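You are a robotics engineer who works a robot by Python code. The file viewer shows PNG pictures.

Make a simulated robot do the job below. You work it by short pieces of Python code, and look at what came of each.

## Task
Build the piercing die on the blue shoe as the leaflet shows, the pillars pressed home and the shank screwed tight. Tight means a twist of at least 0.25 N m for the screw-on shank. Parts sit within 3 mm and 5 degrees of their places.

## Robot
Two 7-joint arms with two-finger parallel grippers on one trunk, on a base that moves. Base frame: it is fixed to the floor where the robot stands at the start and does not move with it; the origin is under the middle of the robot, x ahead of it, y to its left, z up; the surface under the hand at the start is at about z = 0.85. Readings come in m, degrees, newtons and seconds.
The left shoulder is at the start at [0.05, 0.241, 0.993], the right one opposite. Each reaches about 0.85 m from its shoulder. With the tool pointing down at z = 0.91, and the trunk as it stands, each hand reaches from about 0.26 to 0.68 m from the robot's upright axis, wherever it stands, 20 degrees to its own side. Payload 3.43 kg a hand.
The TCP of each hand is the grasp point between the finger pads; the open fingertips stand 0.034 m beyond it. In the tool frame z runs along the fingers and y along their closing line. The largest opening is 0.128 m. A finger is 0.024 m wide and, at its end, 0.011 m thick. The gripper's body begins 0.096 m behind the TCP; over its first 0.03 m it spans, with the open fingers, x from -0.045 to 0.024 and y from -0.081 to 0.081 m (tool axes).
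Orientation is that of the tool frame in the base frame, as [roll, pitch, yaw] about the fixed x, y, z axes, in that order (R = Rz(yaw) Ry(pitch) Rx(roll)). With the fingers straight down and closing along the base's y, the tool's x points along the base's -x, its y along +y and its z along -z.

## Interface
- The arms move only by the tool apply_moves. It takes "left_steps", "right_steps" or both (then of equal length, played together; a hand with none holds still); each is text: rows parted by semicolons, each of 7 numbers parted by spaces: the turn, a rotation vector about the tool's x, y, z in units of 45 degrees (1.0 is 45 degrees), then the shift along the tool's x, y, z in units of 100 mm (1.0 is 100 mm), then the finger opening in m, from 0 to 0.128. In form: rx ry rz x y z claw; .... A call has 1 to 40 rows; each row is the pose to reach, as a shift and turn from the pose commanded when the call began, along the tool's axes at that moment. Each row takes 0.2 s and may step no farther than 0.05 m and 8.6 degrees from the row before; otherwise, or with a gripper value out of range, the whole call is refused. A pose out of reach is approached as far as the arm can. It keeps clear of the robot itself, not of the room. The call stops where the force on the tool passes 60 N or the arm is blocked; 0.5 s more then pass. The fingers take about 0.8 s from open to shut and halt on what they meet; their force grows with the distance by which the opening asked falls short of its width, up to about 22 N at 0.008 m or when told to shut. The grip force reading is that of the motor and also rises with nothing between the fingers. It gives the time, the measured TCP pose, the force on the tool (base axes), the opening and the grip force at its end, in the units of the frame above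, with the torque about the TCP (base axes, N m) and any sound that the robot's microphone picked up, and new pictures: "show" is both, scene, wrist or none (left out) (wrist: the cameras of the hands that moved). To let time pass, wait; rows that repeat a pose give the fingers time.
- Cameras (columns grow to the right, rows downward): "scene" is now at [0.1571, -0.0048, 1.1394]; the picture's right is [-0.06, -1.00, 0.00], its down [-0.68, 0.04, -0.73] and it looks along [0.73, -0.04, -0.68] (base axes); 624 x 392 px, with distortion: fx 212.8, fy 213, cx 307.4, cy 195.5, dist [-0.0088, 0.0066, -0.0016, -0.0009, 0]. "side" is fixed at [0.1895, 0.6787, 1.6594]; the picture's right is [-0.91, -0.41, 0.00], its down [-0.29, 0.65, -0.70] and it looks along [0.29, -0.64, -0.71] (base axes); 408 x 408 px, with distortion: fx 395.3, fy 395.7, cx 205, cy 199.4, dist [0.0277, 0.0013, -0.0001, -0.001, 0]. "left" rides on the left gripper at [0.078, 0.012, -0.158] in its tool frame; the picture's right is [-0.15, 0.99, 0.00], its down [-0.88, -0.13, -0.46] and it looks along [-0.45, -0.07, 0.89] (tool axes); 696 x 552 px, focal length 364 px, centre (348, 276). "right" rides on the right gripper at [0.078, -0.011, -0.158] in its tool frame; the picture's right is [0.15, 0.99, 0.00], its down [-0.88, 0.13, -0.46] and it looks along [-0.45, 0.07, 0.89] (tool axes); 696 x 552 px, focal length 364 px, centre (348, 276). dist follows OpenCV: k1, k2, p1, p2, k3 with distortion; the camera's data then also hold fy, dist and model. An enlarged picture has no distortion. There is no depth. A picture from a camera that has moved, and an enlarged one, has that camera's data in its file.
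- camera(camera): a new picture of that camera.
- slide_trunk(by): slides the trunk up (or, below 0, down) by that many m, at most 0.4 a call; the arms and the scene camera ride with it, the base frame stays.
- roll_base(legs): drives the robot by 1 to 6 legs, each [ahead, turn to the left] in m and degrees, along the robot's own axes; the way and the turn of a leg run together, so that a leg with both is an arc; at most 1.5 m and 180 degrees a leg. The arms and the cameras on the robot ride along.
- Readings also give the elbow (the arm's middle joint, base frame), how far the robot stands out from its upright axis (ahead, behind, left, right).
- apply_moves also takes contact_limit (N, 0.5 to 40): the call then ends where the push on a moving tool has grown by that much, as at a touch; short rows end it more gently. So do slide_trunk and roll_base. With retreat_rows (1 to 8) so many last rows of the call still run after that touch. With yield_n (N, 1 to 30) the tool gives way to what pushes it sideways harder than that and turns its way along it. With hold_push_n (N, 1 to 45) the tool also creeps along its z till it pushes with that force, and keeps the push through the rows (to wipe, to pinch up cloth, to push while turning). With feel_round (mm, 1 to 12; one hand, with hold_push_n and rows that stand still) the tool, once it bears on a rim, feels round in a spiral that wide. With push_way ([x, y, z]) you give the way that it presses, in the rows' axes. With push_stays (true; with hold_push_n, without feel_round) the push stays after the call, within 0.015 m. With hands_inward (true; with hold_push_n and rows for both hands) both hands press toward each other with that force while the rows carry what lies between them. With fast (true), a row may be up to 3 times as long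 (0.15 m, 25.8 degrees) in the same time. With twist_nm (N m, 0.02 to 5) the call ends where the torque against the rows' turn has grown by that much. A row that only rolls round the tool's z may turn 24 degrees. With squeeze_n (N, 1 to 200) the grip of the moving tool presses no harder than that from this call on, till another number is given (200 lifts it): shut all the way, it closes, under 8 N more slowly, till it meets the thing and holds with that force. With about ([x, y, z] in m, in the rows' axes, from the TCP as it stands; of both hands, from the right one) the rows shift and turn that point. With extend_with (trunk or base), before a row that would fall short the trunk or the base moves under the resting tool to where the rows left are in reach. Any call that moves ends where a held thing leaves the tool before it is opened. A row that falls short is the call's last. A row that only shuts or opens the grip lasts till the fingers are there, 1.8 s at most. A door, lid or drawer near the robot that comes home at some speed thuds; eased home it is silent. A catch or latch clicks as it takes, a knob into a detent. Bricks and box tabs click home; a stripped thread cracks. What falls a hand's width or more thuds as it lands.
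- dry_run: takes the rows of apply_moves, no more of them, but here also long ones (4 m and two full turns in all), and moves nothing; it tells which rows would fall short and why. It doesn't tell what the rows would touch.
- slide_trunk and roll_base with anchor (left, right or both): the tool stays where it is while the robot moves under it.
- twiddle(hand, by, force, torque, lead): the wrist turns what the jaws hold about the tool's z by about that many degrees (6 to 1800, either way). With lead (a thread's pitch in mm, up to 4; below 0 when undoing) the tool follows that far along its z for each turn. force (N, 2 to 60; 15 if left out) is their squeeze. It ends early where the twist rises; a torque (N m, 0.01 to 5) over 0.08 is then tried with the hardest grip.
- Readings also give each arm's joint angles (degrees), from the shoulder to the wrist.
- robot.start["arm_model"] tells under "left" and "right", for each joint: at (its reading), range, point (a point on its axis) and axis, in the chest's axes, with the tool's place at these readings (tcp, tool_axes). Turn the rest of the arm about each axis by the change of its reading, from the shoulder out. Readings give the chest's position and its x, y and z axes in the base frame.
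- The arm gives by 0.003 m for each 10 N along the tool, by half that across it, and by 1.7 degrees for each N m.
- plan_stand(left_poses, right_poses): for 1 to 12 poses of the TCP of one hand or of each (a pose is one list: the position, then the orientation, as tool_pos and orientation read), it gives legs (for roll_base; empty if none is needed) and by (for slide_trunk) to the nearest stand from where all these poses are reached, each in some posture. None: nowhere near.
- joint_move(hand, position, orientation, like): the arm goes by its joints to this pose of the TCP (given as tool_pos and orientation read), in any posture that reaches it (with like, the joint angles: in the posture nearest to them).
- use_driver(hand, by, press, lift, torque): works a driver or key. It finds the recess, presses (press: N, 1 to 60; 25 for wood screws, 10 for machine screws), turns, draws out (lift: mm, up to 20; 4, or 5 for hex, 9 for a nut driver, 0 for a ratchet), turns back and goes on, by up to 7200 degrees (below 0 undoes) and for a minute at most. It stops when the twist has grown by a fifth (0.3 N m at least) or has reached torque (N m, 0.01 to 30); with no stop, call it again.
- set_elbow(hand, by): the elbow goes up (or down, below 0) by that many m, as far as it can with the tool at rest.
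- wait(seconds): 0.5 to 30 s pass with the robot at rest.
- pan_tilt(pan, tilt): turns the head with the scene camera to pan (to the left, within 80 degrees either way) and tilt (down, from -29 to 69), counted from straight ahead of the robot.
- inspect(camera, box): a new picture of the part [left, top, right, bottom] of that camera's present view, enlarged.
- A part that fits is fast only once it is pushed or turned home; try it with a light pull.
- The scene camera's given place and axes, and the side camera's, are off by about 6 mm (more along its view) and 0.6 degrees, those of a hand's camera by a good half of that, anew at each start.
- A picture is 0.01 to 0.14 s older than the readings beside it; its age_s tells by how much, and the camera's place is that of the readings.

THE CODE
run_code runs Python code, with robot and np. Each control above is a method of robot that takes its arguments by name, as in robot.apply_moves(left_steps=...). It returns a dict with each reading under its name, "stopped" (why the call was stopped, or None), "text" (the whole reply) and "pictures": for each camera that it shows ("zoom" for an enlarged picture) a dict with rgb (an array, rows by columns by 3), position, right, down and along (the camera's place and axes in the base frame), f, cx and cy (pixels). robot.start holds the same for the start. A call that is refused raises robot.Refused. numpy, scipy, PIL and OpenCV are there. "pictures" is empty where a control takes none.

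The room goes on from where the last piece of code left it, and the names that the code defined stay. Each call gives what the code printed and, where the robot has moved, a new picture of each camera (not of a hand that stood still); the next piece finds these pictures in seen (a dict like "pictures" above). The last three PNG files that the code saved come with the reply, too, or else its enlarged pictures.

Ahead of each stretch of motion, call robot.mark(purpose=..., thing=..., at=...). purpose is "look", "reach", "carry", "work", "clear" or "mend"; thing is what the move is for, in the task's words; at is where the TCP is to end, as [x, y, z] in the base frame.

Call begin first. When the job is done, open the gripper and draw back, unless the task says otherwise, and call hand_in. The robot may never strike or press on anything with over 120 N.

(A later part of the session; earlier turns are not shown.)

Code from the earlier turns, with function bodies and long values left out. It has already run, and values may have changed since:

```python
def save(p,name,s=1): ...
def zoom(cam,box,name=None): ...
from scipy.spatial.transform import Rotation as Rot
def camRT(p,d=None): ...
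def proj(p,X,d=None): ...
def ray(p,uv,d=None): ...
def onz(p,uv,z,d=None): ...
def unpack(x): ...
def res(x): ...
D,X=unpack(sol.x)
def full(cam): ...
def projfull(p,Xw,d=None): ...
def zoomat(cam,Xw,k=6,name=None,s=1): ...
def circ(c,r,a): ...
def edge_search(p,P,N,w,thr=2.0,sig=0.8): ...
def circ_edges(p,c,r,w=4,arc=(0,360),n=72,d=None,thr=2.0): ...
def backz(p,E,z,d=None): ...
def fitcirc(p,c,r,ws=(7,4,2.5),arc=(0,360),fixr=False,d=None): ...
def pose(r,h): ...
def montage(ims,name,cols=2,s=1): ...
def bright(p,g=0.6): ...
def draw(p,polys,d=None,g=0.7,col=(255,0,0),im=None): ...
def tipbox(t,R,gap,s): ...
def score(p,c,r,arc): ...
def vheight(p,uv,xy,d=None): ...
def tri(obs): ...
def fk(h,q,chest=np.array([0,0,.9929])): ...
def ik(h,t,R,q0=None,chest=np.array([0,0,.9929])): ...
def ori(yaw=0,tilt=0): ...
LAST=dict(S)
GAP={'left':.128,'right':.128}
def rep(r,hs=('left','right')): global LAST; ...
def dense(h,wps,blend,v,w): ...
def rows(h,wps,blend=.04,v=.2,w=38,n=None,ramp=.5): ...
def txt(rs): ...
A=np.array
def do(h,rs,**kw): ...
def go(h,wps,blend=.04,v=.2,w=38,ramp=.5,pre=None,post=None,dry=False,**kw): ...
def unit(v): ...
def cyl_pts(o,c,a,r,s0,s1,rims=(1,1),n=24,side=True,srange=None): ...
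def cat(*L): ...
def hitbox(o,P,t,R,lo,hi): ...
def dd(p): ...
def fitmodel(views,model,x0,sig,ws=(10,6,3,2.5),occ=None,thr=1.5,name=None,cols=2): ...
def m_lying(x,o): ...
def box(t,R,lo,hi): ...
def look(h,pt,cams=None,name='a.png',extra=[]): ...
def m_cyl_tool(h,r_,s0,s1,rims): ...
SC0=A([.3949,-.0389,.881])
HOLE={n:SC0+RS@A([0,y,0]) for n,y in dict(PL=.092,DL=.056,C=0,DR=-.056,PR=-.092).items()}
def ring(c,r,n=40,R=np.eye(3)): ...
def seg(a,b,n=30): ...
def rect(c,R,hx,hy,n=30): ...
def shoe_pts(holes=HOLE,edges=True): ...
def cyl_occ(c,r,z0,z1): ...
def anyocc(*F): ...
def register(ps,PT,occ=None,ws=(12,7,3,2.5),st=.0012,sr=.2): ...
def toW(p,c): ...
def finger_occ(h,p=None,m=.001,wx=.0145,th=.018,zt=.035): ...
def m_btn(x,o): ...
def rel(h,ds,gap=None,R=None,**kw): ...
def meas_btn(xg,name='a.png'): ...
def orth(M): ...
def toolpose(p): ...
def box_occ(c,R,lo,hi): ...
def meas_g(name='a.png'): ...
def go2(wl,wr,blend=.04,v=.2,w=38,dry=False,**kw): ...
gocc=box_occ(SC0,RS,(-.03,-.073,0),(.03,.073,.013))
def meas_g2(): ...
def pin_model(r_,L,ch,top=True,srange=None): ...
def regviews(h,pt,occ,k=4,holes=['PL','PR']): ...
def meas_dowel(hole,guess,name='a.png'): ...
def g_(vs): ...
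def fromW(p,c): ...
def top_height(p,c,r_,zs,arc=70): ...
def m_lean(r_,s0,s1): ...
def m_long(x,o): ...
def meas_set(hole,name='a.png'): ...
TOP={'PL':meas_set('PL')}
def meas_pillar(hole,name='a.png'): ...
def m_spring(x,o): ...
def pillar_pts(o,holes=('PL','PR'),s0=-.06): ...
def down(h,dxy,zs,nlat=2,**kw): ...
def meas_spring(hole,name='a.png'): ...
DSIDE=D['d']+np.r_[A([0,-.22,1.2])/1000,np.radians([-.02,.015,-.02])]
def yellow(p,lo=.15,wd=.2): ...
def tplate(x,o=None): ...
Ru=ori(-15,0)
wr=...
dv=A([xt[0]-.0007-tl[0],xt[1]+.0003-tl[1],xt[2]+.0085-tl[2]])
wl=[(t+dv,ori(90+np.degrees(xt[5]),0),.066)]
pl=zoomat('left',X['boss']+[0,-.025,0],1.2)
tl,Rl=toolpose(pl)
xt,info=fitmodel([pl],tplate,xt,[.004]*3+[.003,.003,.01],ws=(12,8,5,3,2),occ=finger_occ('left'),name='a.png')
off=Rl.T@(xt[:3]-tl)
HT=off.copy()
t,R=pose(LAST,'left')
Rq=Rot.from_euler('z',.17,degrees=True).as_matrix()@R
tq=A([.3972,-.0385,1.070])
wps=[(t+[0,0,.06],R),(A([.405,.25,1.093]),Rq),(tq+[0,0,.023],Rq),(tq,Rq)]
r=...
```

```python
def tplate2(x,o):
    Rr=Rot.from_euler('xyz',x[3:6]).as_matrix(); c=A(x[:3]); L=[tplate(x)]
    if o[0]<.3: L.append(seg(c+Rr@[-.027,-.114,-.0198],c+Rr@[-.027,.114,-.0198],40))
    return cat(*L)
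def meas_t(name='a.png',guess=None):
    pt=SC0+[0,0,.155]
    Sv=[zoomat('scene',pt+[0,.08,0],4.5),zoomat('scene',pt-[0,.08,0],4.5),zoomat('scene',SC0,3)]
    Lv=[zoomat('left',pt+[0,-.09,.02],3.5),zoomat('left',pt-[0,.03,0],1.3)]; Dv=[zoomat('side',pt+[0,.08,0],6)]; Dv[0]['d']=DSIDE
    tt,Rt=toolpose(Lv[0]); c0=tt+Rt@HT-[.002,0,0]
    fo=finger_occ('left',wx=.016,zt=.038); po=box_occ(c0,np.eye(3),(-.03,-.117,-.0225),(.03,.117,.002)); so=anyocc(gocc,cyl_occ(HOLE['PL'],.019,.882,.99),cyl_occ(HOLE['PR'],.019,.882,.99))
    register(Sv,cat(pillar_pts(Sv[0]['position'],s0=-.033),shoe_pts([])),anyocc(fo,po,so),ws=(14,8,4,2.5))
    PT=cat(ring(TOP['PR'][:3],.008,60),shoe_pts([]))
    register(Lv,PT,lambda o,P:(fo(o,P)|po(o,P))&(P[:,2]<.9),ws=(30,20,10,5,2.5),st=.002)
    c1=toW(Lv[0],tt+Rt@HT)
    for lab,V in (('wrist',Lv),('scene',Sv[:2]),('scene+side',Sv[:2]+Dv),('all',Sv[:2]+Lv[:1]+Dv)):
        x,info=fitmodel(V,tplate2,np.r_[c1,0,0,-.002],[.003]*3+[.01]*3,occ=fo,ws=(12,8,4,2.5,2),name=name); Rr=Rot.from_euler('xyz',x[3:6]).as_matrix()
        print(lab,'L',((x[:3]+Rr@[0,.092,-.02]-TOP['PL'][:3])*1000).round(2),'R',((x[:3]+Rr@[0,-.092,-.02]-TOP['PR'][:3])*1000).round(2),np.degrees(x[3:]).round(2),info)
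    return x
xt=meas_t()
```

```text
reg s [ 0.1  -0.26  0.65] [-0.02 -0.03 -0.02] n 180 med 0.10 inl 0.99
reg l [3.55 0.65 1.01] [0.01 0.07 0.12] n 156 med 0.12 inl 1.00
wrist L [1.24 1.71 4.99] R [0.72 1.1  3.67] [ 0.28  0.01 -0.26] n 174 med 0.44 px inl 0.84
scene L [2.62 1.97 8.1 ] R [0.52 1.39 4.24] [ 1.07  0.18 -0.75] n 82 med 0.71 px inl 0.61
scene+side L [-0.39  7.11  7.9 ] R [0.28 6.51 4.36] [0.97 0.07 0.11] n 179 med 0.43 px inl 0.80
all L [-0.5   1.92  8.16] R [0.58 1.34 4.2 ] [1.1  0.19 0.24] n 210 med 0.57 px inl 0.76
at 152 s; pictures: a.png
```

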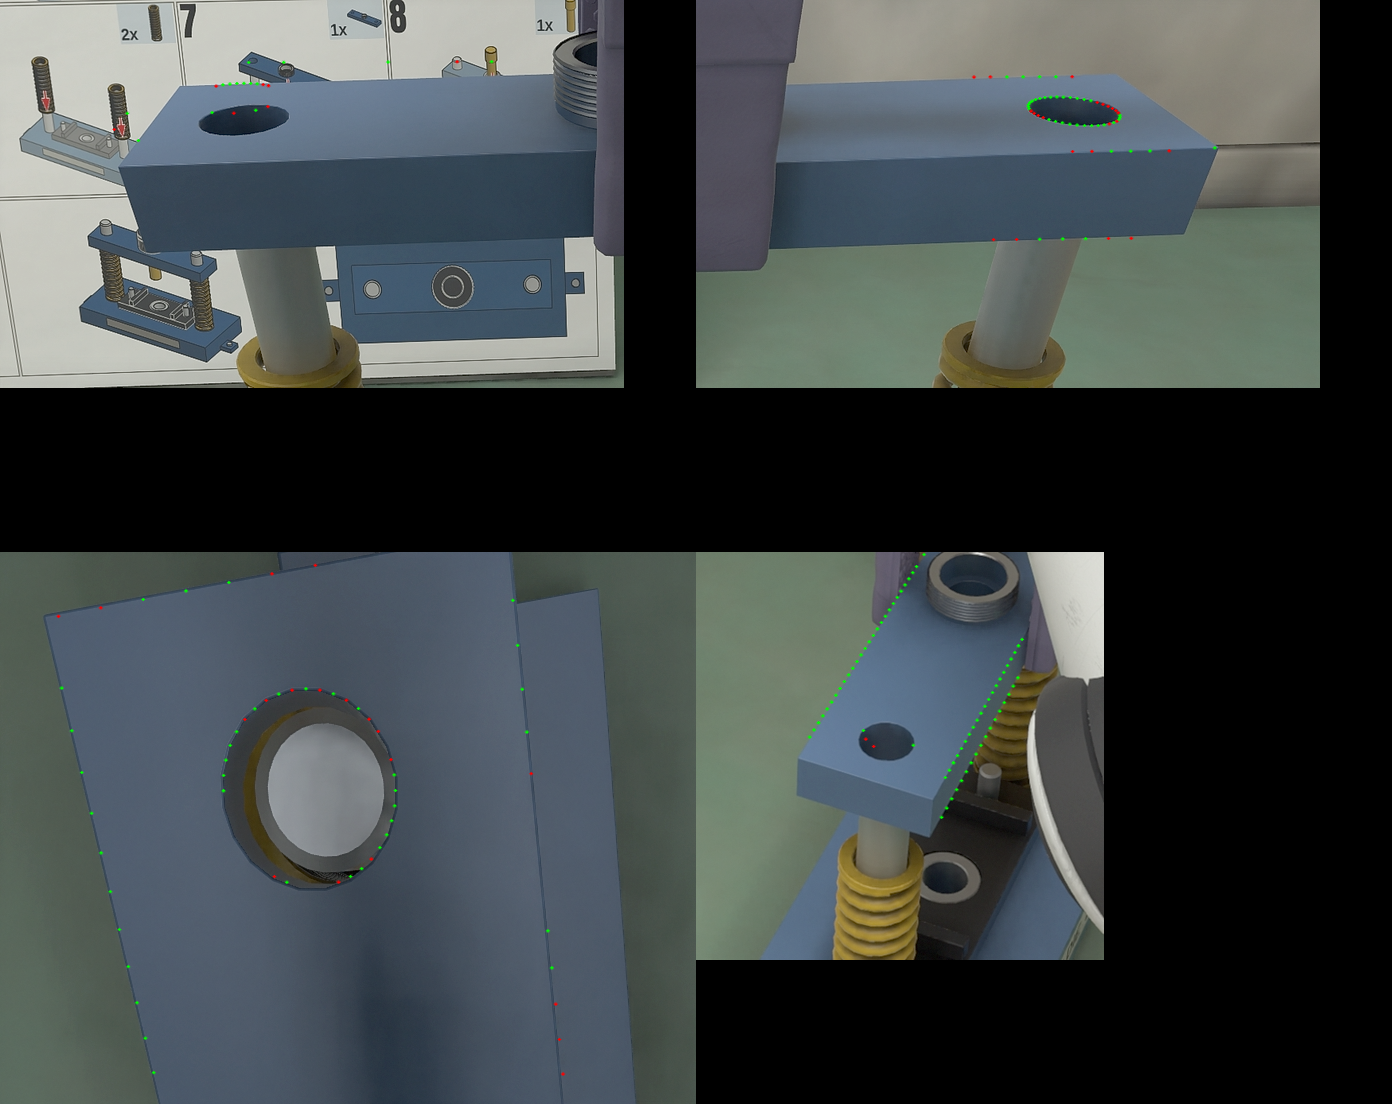

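```python
def meas_t(name='a.png',dz=0):
    global HT
    pt=SC0+[0,0,.155]
    Sv=[zoomat('scene',pt+[0,.08,0],4.5),zoomat('scene',pt-[0,.08,0],4.5),zoomat('scene',SC0,3)]
    Lv=[zoomat('left',pt+[0,-.09,.02],3.5),zoomat('left',pt-[0,.03,0],1.3)]; Dv=[zoomat('side',pt+[0,.08,0],6)]; Dv[0]['d']=DSIDE
    tt,Rt=toolpose(Lv[0]); fo=finger_occ('left',wx=.016,zt=.038)
    x,info=fitmodel(Lv[1:],tplate,np.r_[tt+Rt@HT,0,0,-.002],[.003]*3+[.01]*3,occ=fo,ws=(12,8,4,2.5,2)); HT=Rt.T@(x[:3]-tt); print('in hand',HT,info)
    c0=tt+Rt@HT-[.002,0,0]
    po=box_occ(c0,np.eye(3),(-.03,-.117,-.0225),(.03,.117,.002)); so=anyocc(gocc,cyl_occ(HOLE['PL'],.019,.882,.99),cyl_occ(HOLE['PR'],.019,.882,.99))
    register(Sv,cat(pillar_pts(Sv[0]['position'],s0=-.033),shoe_pts([])),anyocc(fo,po,so),ws=(14,8,4,2.5))
    PT=cat(ring(TOP['PR'][:3],.008,60),shoe_pts([]))
    register(Lv,PT,lambda o,P:(fo(o,P)|po(o,P))&(P[:,2]<.9),ws=(30,20,10,5,2.5),st=.002)
    c1=toW(Lv[0],tt+Rt@HT)
    for lab,V in (('wrist',Lv),('scene',Sv[:2]),('scene+side',Sv[:2]+Dv),('all',Sv[:2]+Lv[:1]+Dv)):
        x,info=fitmodel(V,tplate2,np.r_[c1,0,0,-.004],[.003]*3+[.01]*3,occ=fo,ws=(16,12,8,4,2.5,2),name=name); Rr=Rot.from_euler('xyz',x[3:6]).as_matrix()
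        print(lab,'L',((x[:3]+Rr@[0,.092,-.02]-TOP['PL'][:3])*1000).round(2),'R',((x[:3]+Rr@[0,-.092,-.02]-TOP['PR'][:3])*1000).round(2),np.degrees(x[3:]).round(2),info)
    return x
xt=meas_t()
```

```text
in hand [-0.0003 -0.0006  0.0103] n 116 med 0.47 px inl 0.91
reg s [ 0.09 -0.27  0.66] [-0.02 -0.03 -0.02] n 173 med 0.09 inl 0.99
reg l [3.55 0.64 1.01] [0.01 0.07 0.12] n 156 med 0.12 inl 1.00
wrist L [1.25 1.7  4.85] R [0.72 1.08 3.61] [ 0.26 -0.01 -0.26] n 171 med 0.44 px inl 0.86
scene L [1.97 1.08 2.43] R [1.26 0.47 4.02] [-0.62  0.11 -0.32] n 215 med 0.27 px inl 0.99
scene+side L [1.25 1.02 2.61] R [1.24 0.41 4.02] [-0.57  0.12 -0.1 ] n 333 med 0.26 px inl 0.96
all L [1.26 1.28 2.62] R [0.59 0.67 4.2 ] [-0.62  0.14 -0.31] n 389 med 0.27 px inl 0.86
at 152 s; pictures: a.png
```

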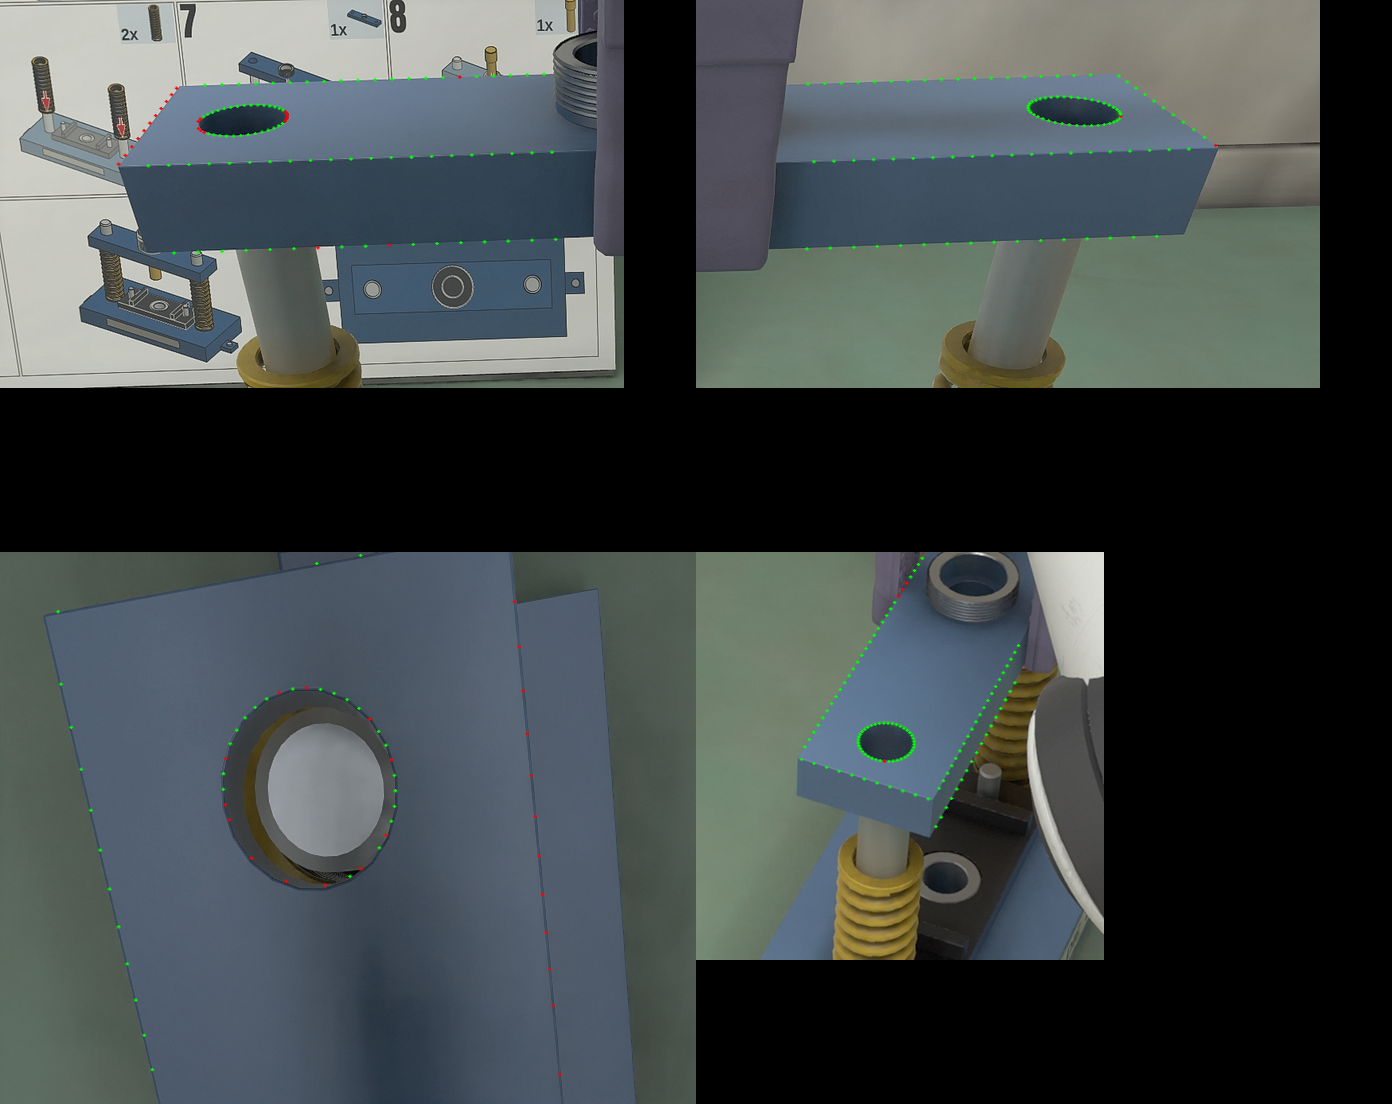

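```python
t,R=pose(LAST,'left'); Rn=Rot.from_rotvec([.5,-.1,.19],degrees=True).as_matrix()@R
r=rel('left',[-.001,-.00115,-.001],R=Rn,v=.006,ramp=.2)
xt=meas_t()
```

```text
t 153.2 stopped: None chest [0.0012, 0.0, 0.993]
  left [0.3976, -0.0393, 1.068] [179.8, 0.5, -89.7] F [-1.1, 0.6, -17.1] M [-0.02, -0.01, -0.03] gap 0.0539 22.4 q [140.4, -2.3, -104.7, 61.3, -38.6, 102.2, -27.5]
  extra {"left joints allow a turn about the tool's z of": [150.0, -220.0]}
  miss mm [0.9 0.  1.3]
in hand [-0.0004 -0.0006  0.0104] n 112 med 0.44 px inl 0.85
reg s [-0.11 -0.23  0.7 ] [-0.02 -0.   -0.02] n 170 med 0.09 inl 0.98
reg l [2.86 0.05 1.39] [0.04 0.11 0.1 ] n 156 med 0.12 inl 1.00
wrist L [-0.57  0.88  4.23] R [0.22 0.26 2.93] [0.28 0.09 0.15] n 173 med 0.41 px inl 0.86
scene L [0.15 0.48 3.04] R [ 0.68 -0.14  3.37] [-0.23  0.16  0.07] n 214 med 0.26 px inl 1.00
scene+side L [-0.71  0.38  3.27] R [ 0.68 -0.24  3.36] [-0.15  0.17  0.33] n 330 med 0.25 px inl 0.96
all L [-0.69  0.57  3.27] R [ 0.21 -0.05  3.49] [-0.2   0.18  0.18] n 386 med 0.27 px inl 0.89
at 153 s; pictures: scene, side, a.png
```

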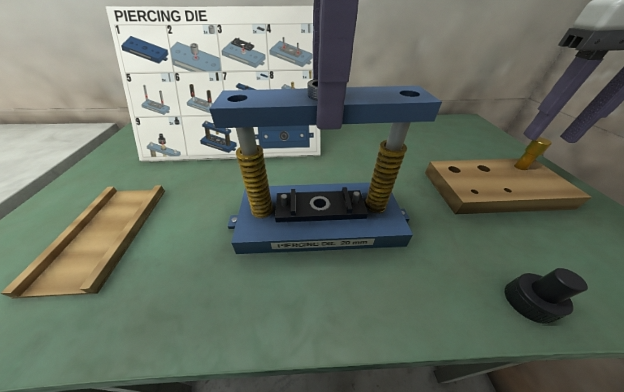

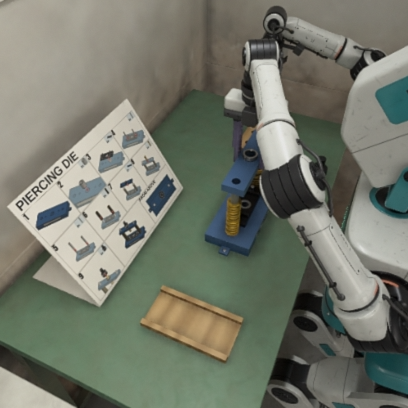

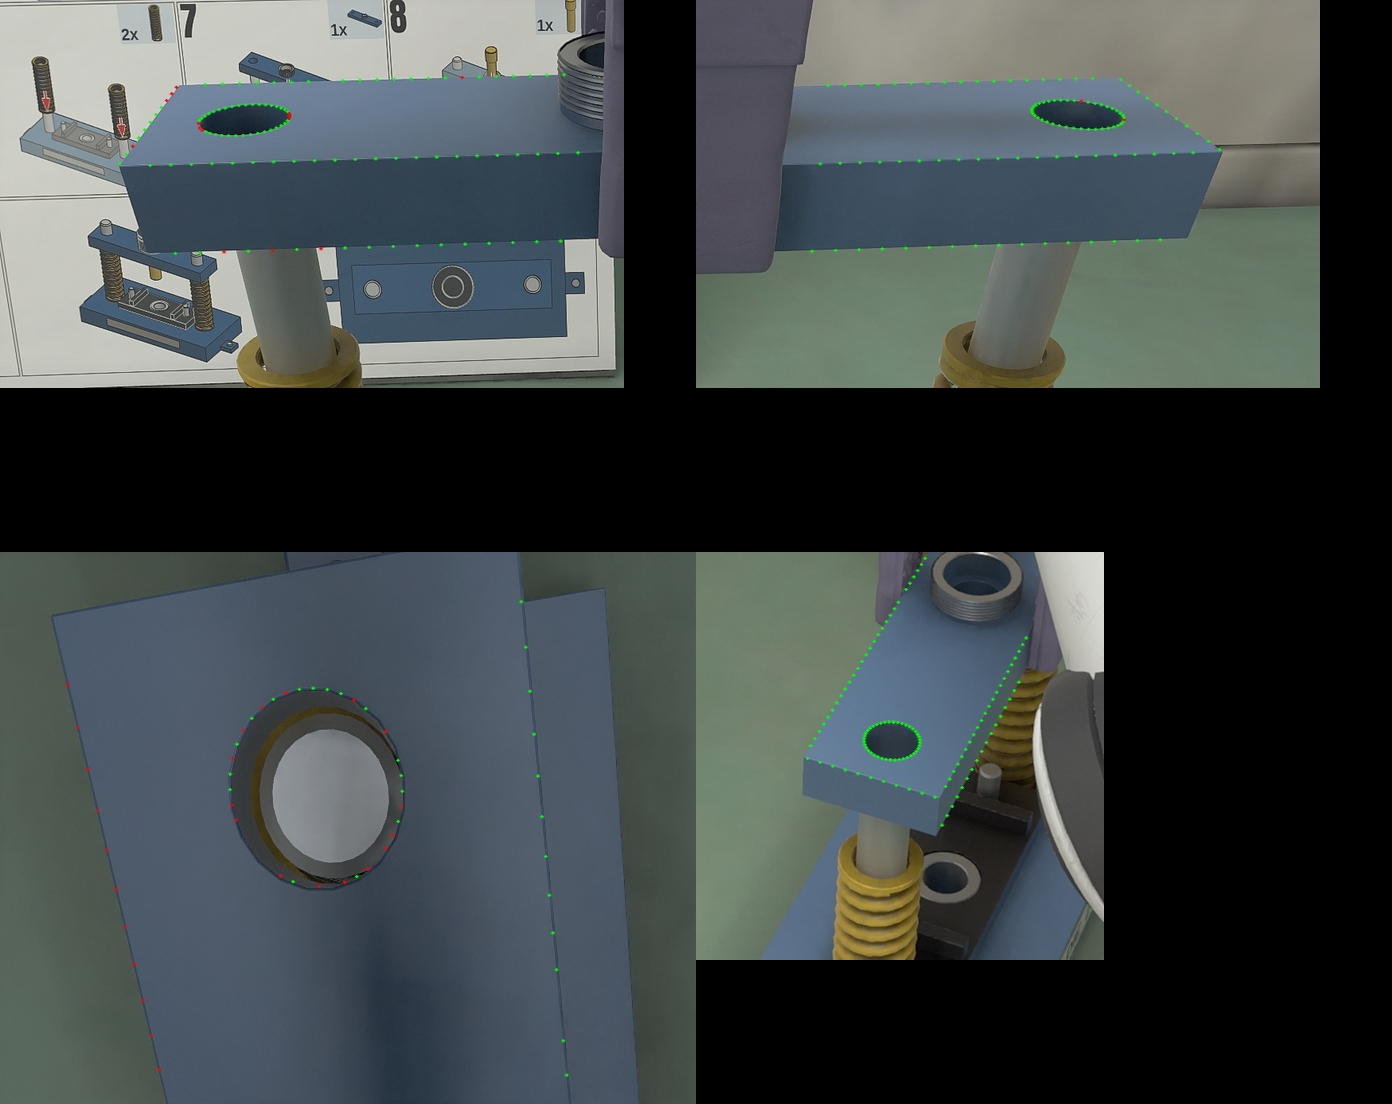

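```python
t,R=pose(LAST,'left'); z0=t[2]
zs=[1,2.2,3.4,4.6,5.8,7,8.5,10.5,13,17,22,28,34,38,41,43,45,47,49,51]
rs=[np.r_[R.T@A([0,0,-.12])*min(1,(i+1)/2)/45,R.T@A([.25*min(1,(i+1)/2),-.2*min(1,(i+1)/2),-z])/100,GAP['left']] for i,z in enumerate(zs)]
r=do('left',rs,contact_limit=12); print((r['left_tool_pos'][2]-z0)*1000)
pt=SC0+[0,0,.135]
montage([bright(z,.7) for z in (zoomat('scene',pt+[0,.08,0],4),zoomat('scene',pt-[0,.08,0],4),zoomat('left',pt-[0,.09,0],4),zoomat('side',pt+[0,.08,0],6))],'a.png')
```

```text
t 157.9 stopped: stopped in row 20 (left hand): the force on the tool changed by as much as was asked; the commanded pose now lies on the row's line, as far along as the tool got chest [0.0006, 0.0007, 0.9925]
  left [0.3977, -0.0399, 1.0241] [-179.9, 0.7, -90.0] F [0.7, 0.6, -16.6] M [0.11, 0.01, 0.02] gap 0.0539 22.0 q [138.6, 0.0, -106.1, 70.2, -40.0, 95.2, -24.9]
  extra {"left joints allow a turn about the tool's z of": [160.0, -220.0], 'stopped in row 20 (left hand)': "the force on the tool changed by as much as was asked; the commanded pose now lies on the row's line, as far along as the tool got"}
  miss mm [-0.2 -0.4  7.1]
-43.90000000000005
at 158 s; pictures: scene, left, side, a.png
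```

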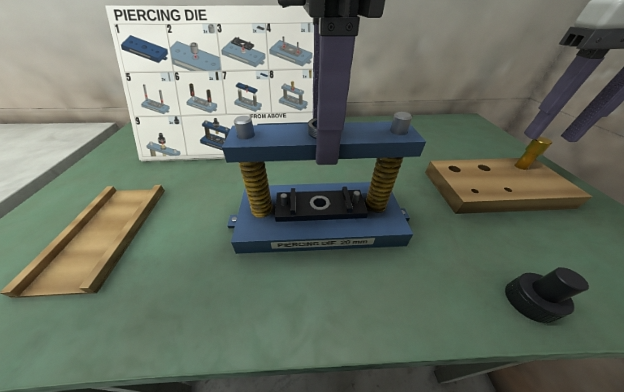

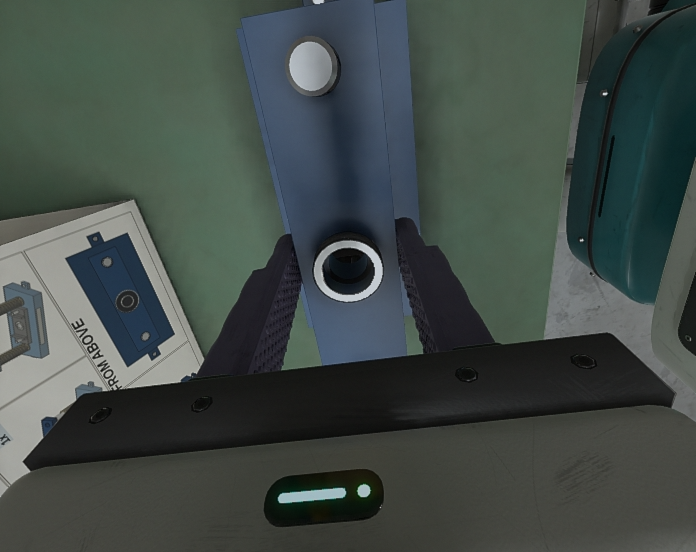

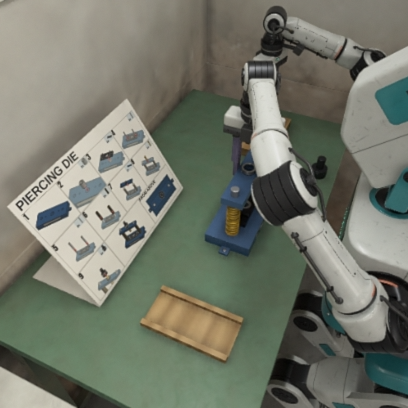

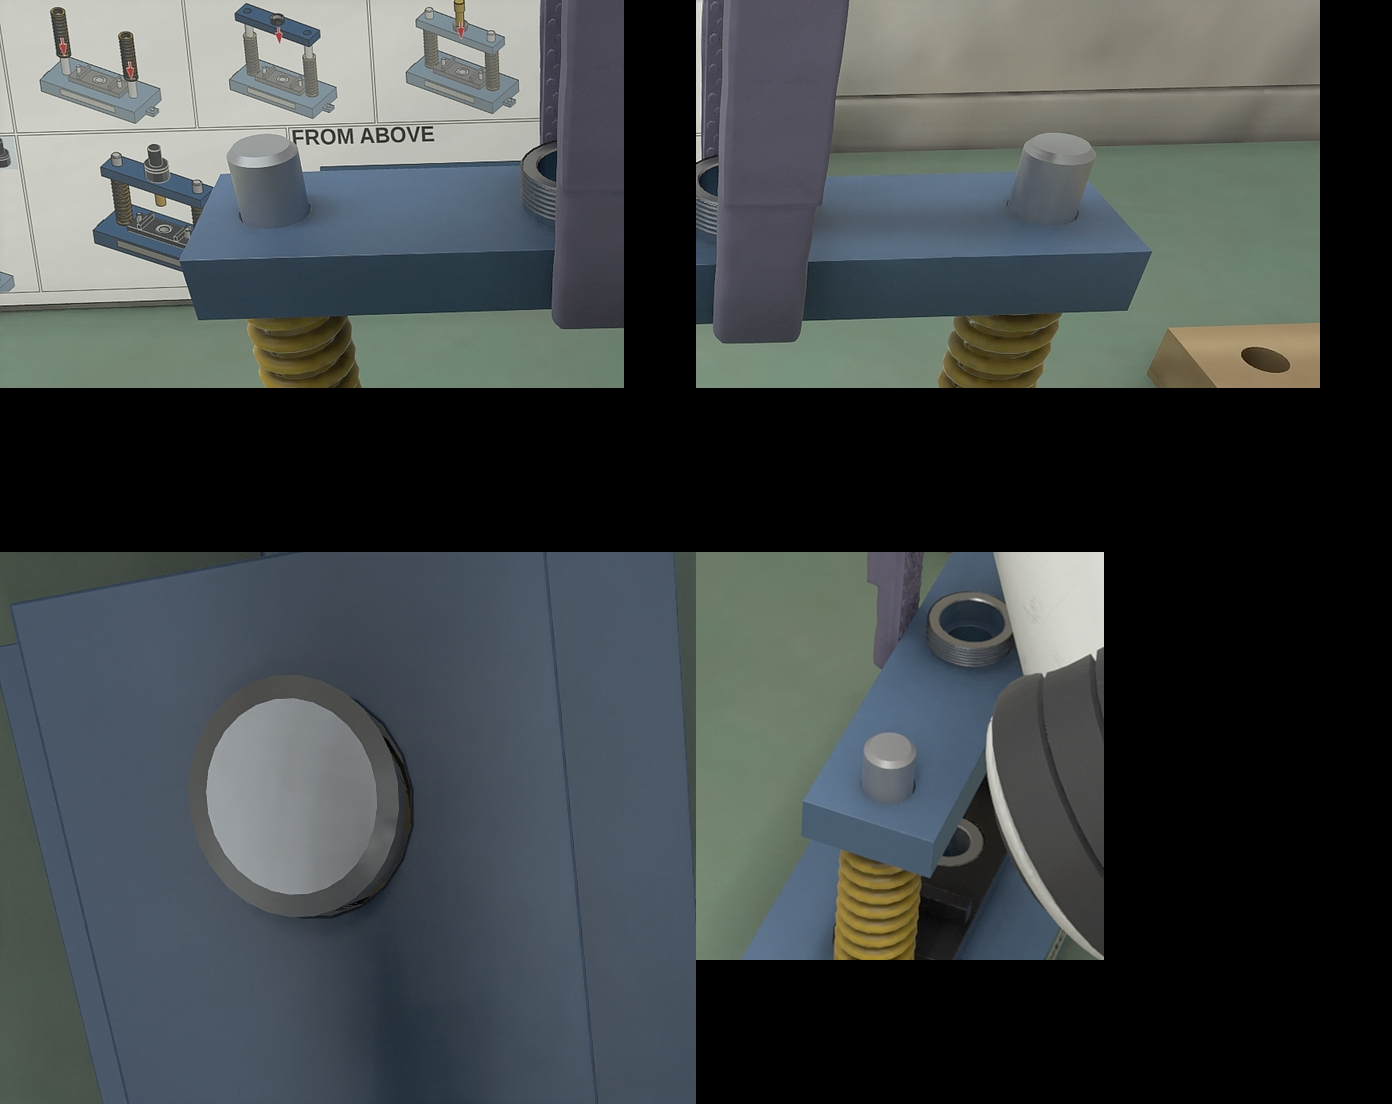

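```python
robot.mark(purpose='clear',thing='top plate',at=[.42,.33,1.06])
r=do('left',[np.r_[np.zeros(6),.076]])
pu=X['pu']; V=[zoomat('right',pu,4),zoomat('scene',pu-[0,0,.02],6),zoomat('side',pu,6)]; V[2]['d']=DSIDE
def m_head(x,o): return cat(cyl_pts(o,x[:3],A([0,0,1.]),x[3],-x[4],-.001,(1,2)))
for W in (V[1:],V[:1]):
    x,info=fitmodel(W,m_head,np.r_[pu,.0125,.024],[.003,.003,.003 if len(W)>1 else .0005,.001,.003],ws=(10,6,4,2.5,2),name='a.png' if len(W)>1 else 'b.png',occ=finger_occ('right')); print(x,info)
tt,Rt=toolpose(V[0]); print(tt); xpu=x
```

```text
t 159.1 stopped: None chest [-0.0003, 0.0001, 0.9918]
  left [0.3974, -0.0398, 1.0233] [180.0, 0.7, -90.0] F [-0.5, 0.0, 0.0] M [-0.02, -0.02, -0.04] gap 0.0758 0.1 q [138.3, -0.1, -106.1, 70.0, -40.1, 95.2, -25.0]
  extra {'left_mean force': [0.01, 0.17, -2.89], 'right_mean force': [0.36, 0.12, -0.21], "left joints allow a turn about the tool's z of": [160.0, -220.0]}
  miss mm [-0.3  0.1 -0.8]
[ 0.4836 -0.4488  0.9395  0.0127  0.0236] n 89 med 0.09 px inl 0.96
[ 0.4846 -0.4473  0.9382  0.0128  0.023 ] n 88 med 0.11 px inl 1.00
[ 0.485  -0.4492  0.977 ]
at 159 s; pictures: scene, left, side, a.png, b.png
```

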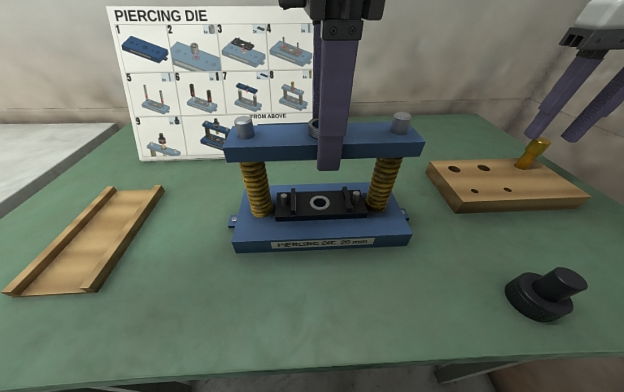

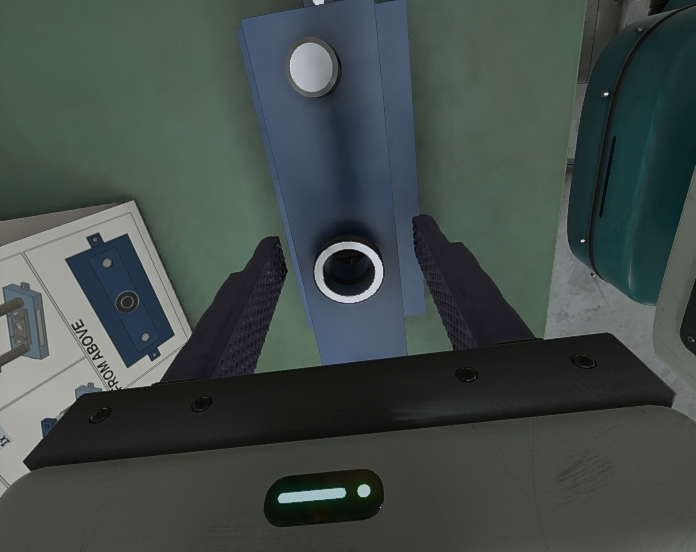

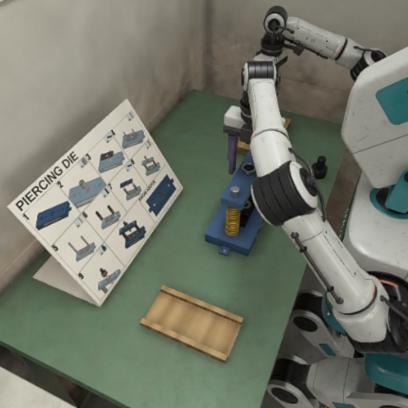

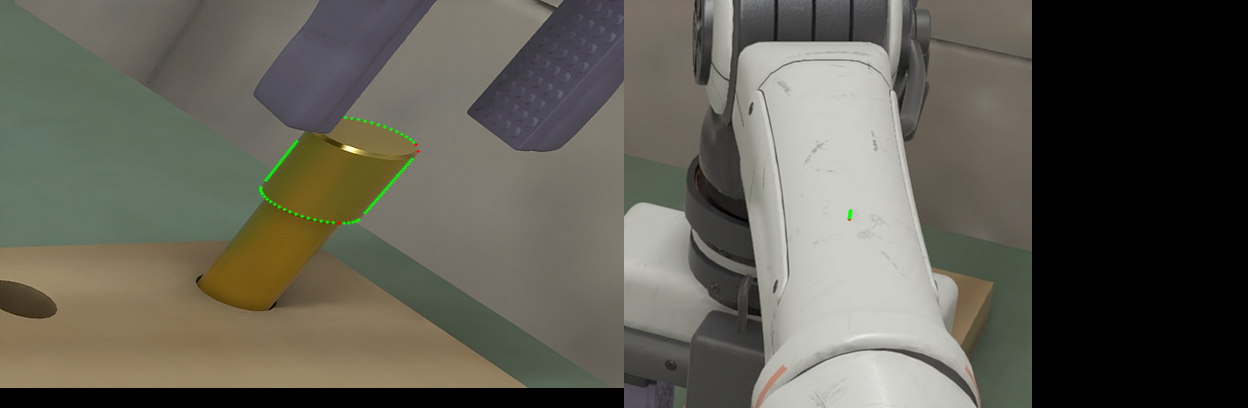

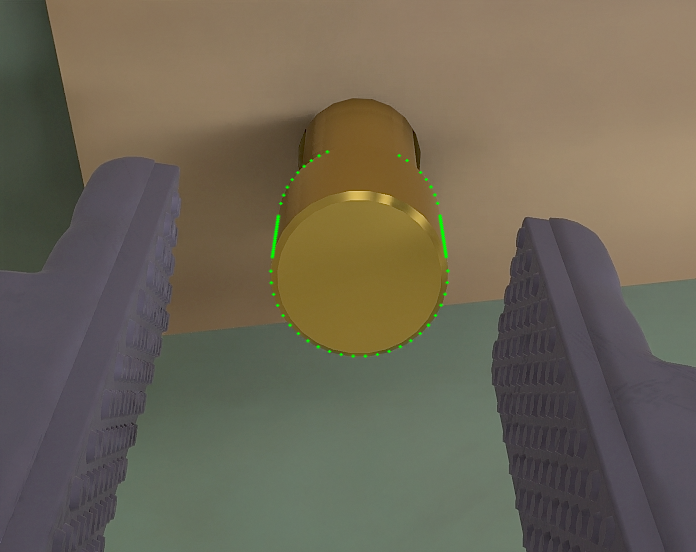

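```python
t,R=pose(LAST,'left'); wl=[(t+[0,0,.065],R,.08),(A([.42,.33,1.05]),R,.08)]
t,R=pose(LAST,'right'); dv=xpu[:3]-Ru@A([.0025,-.0011,.0195])-tt; print(dv)
wr=[(t+dv,Ru,.038)]
robot.mark(purpose='reach',thing='punch',at=(t+dv).tolist())
r=go2(wl,wr,blend=.03)
p=zoomat('right',pu,4); tt,Rt=toolpose(p)
x,info=fitmodel([p],m_head,xpu,[.003,.003,.0005,.0003,.001],ws=(14,8,4,2.5,2),name='b.png',occ=finger_occ('right')); off=Rt.T@(x[:3]-tt); print(off,info)
if abs(off[1]+.0011)<.0016:
    r=do('right',[np.r_[np.zeros(6),.017]],squeeze_n=7)
# top plate and boss as they sit
pt=SC0+[0,0,.13]
Sv=[zoomat('scene',pt+[0,.07,0],4),zoomat('scene',pt-[0,.07,0],4),zoomat('scene',SC0,3),zoomat('scene',pt,6)]; Dv=[zoomat('side',pt+[0,.04,0],5.5),zoomat('side',pt-[0,.04,0],5.5)]
for p in Dv: p['d']=DSIDE
so=anyocc(gocc,cyl_occ(HOLE['PL'],.019,.882,.99),cyl_occ(HOLE['PR'],.019,.882,.99),box_occ(pt,np.eye(3),(-.03,-.117,-.0225),(.03,.117,.0005)))
def ptop_pts(o): return cat(*[cyl_pts(o,TOP[n][:3],A([0,0,1.]),.00995,-.02,-.002,(0,1),n=20,srange=(-.018,-.004)) for n in ('PL','PR')])
register(Sv,cat(ptop_pts(Sv[0]['position']),shoe_pts([])),so)
xt,info=fitmodel(Sv[:2]+Dv,tplate2,np.r_[pt,0,0,-.002],[.003]*3+[.01]*3,ws=(8,4,2.5,2),name='a.png'); print('top plate',(xt[:3]-SC0)*1000,np.degrees(xt[3:]),info)
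save(bright(Sv[3],.7),'c.png',1.5)
```

```text
[ 0.0023  0.0023 -0.0192]
t 162.3 stopped: None chest [0.0, -0.0002, 0.9923]
  left [0.4197, 0.3315, 1.0489] [-180.0, 0.5, -90.1] F [0.3, -0.1, -0.7] M [-0.04, 0.01, 0.0] gap 0.0798 0.2 q [144.3, 49.8, -114.2, 84.4, -58.5, 112.3, -56.6]
  right [0.4868, -0.4483, 0.9588] [-179.8, -0.2, 164.7] F [0.0, 0.0, 0.7] M [0.02, 0.05, 0.05] gap 0.0396 0.0 q [129.6, 55.7, -114.7, 69.6, -73.0, 105.9, -153.2]
  extra {"left joints allow a turn about the tool's z of": [110.0, -240.0], "right joints allow a turn about the tool's z of": [330.0, -20.0]}
[ 0.0023 -0.0008  0.021 ] n 79 med 0.22 px inl 0.86
t 163.9 stopped: None chest [0.0, -0.0002, 0.9923]
  right [0.4869, -0.4481, 0.9587] [-179.9, -0.1, 165.2] F [-0.5, 0.3, -1.0] M [0.0, -0.01, 0.01] gap 0.0251 6.9 q [129.5, 55.7, -114.6, 69.6, -73.0, 105.9, -153.7]
  extra {'left_mean force': [0.14, -0.07, -0.3], 'right_mean force': [-0.01, 0.19, 0.03], "right joints allow a turn about the tool's z of": [330.0, -20.0]}
  miss mm [ 0.1  0.2 -0.1]
reg s [ 0.13 -0.64  0.57] [-0.08 -0.01 -0.09] n 190 med 0.22 inl 0.97
top plate [ -0.4455   0.1578 129.872 ] [-0.0615 -0.099  -0.1207] n 617 med 0.21 px inl 0.90
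at 164 s; pictures: scene, right, left, side, b.png, a.png, c.png
```

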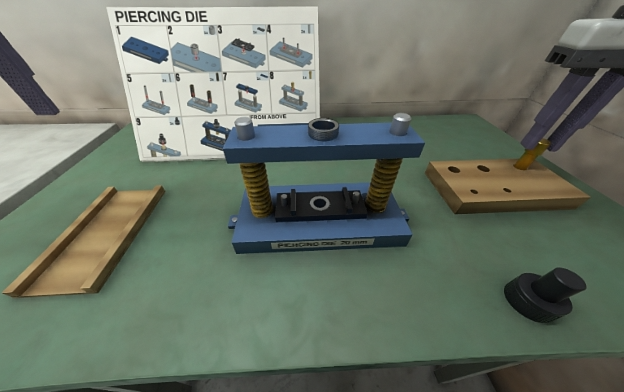

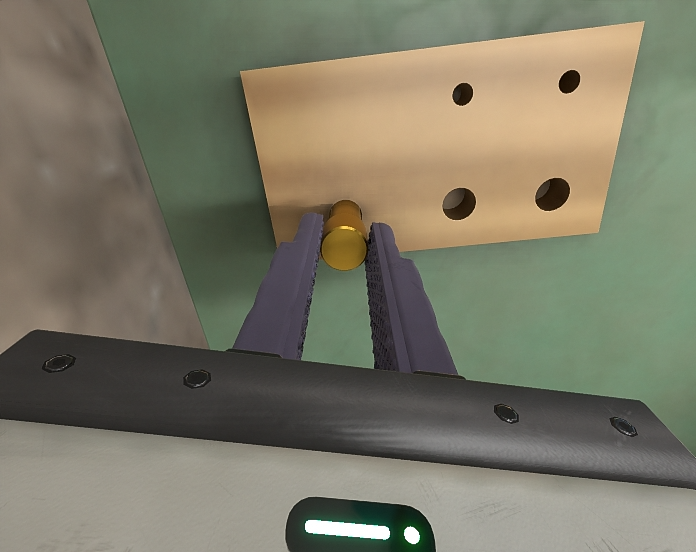

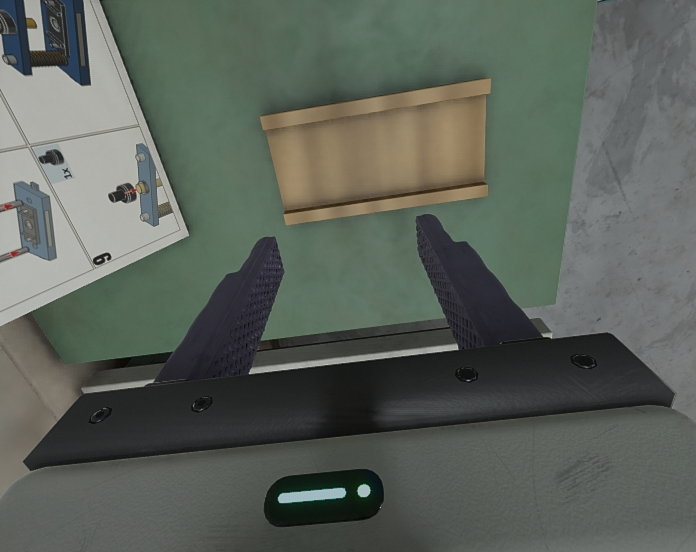

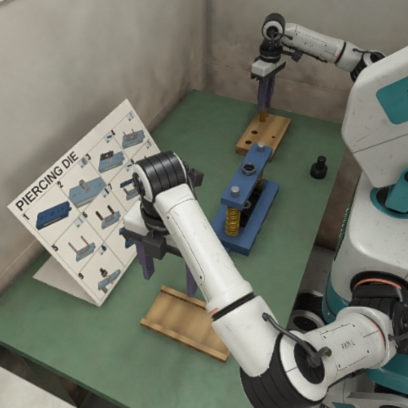

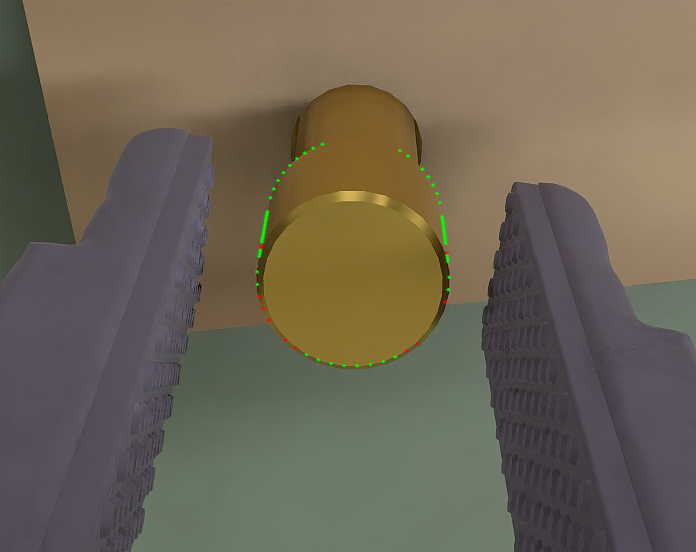

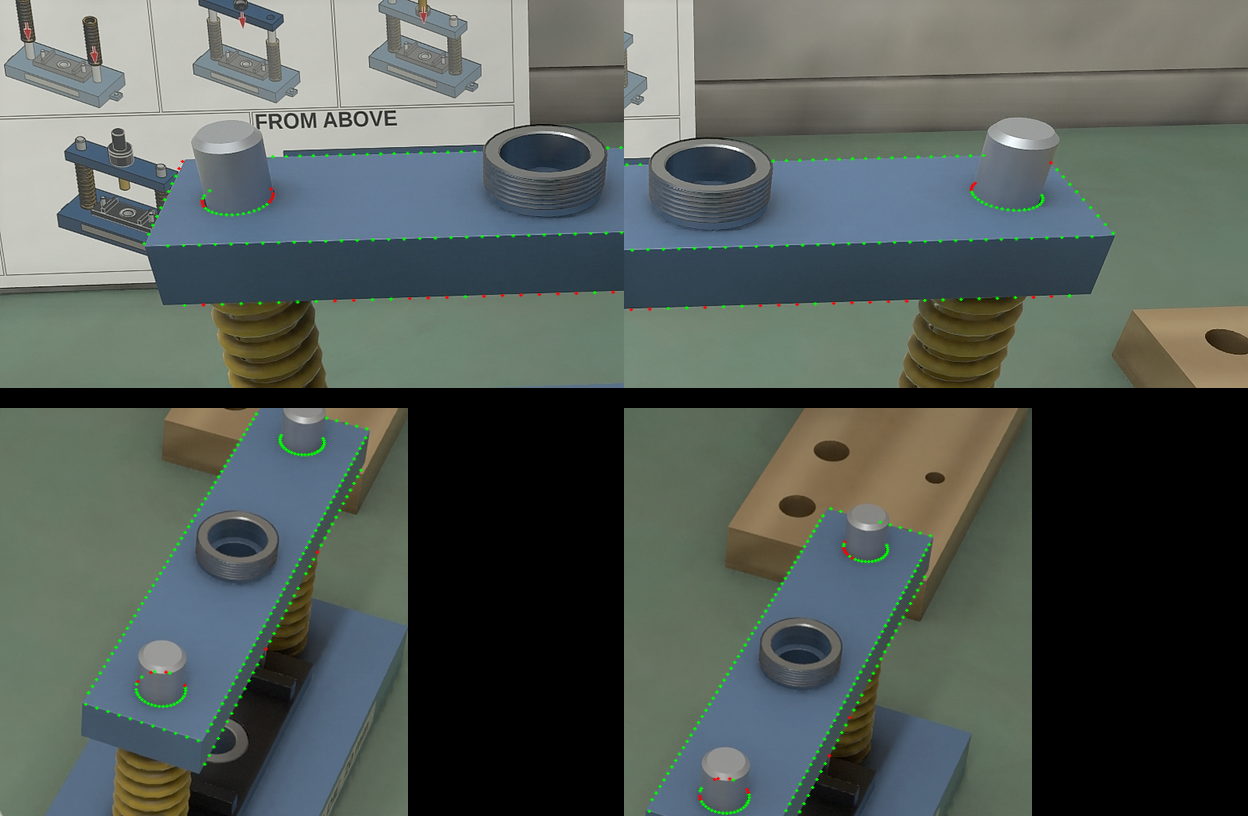

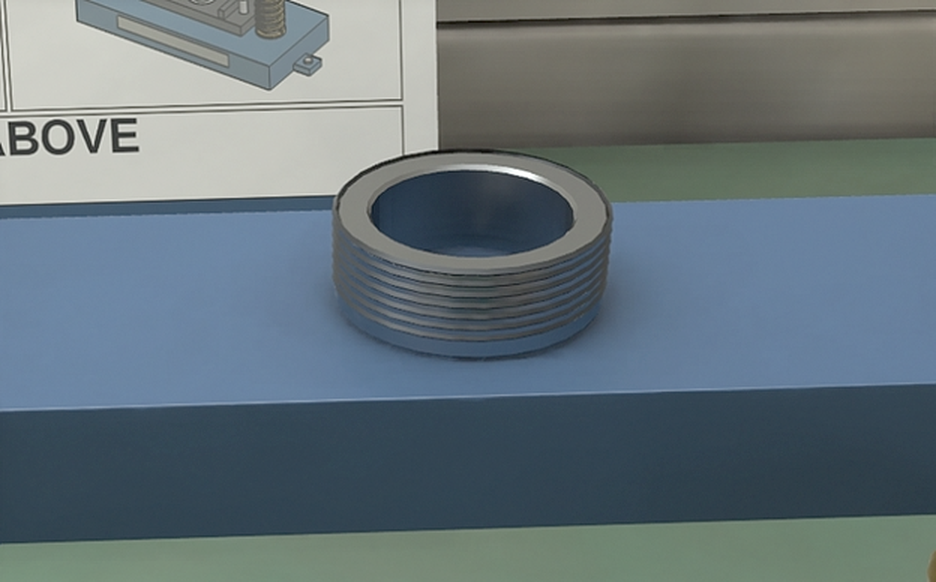

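```python
TP=xt.copy(); BC=xt[:3].copy()
HU=A([off[0],-.0011,off[2]+.085])
t,R=pose(LAST,'right'); Rq=Rot.from_euler('z',15,degrees=True).as_matrix()@R; tq=BC+[0,0,.012+.006]-Rq@HU; print(tq)
q=LAST['right_joint angles']
for P in (t+[0,0,.06],A([.42,-.25,1.12]),A([.40,-.15,1.155]),tq+[0,0,.02],tq): print(P,ik('right',P,Rq,q))
wps=[(t+[0,0,.06],R),(A([.405,-.2,1.155]),Rq),(tq+[0,0,.02],Rq),(tq,Rq)]
r=go('right',wps,v=.15,blend=[.025,.05,.016],dry=True)
```

```text
[ 0.3969 -0.0374  1.1349]
[ 0.4869 -0.4481  1.0187] (array([ 130.,   50., -108.,   59.,  -75.,  115., -172.]), np.float64(0.0), array([ 0.2165, -0.4674,  1.1257]))
[ 0.42 -0.25  1.12] (array([ 149.,   33., -115.,   71.,  -48.,  115., -144.]), np.float64(0.0), array([ 0.1976, -0.3966,  1.2177]))
[ 0.4   -0.15   1.155] (array([ 151.,   19., -114.,   64.,  -38.,  115., -136.]), np.float64(0.0), array([ 0.2014, -0.3258,  1.2506]))
[ 0.3969 -0.0374  1.1549] (array([ 147.,    3., -108.,   52.,  -36.,  115., -128.]), np.float64(0.0), array([ 0.2242, -0.2385,  1.2501]))
[ 0.3969 -0.0374  1.1349] (array([ 142.,    7.,  -98.,   58.,  -43.,  114., -122.]), np.float64(0.0), array([ 0.2442, -0.2571,  1.2348]))
20 rows: every row is in reach
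at 164 s; pictures: scene, side
```

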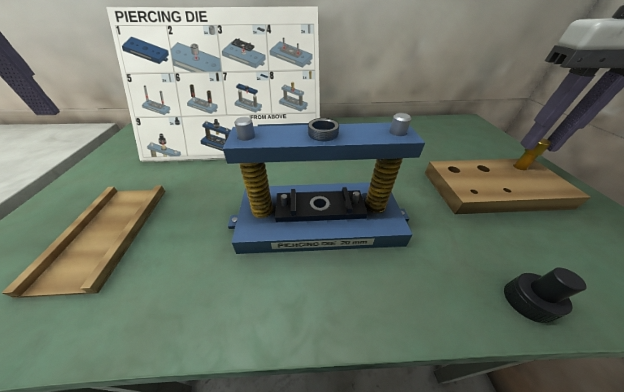

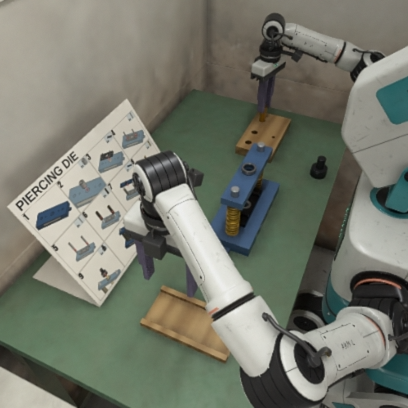

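```python
robot.mark(purpose='carry',thing='punch',at=(tq-[0,0,.078]).tolist())
r=go('right',wps,v=.15,blend=[.025,.05,.016],squeeze_n=14)
pt=BC+[0,0,.02]
montage([bright(z,.7) for z in (zoomat('right',pt,4),zoomat('scene',pt,5),zoomat('side',pt+[0,0,.02],6))],'a.png')
```

```text
t 168.2 stopped: None chest [0.0001, -0.0003, 0.9925]
  right [0.3975, -0.037, 1.135] [-179.8, 0.1, -179.8] F [-0.8, 0.4, -2.2] M [0.0, 0.03, -0.03] gap 0.0251 13.0 q [148.8, 4.7, -112.4, 58.5, -32.6, 109.4, -128.2]
  extra {"right joints allow a turn about the tool's z of": [320.0, -50.0]}
  miss mm [0.6 0.4 0.1]
at 168 s; pictures: scene, right, side, a.png
```

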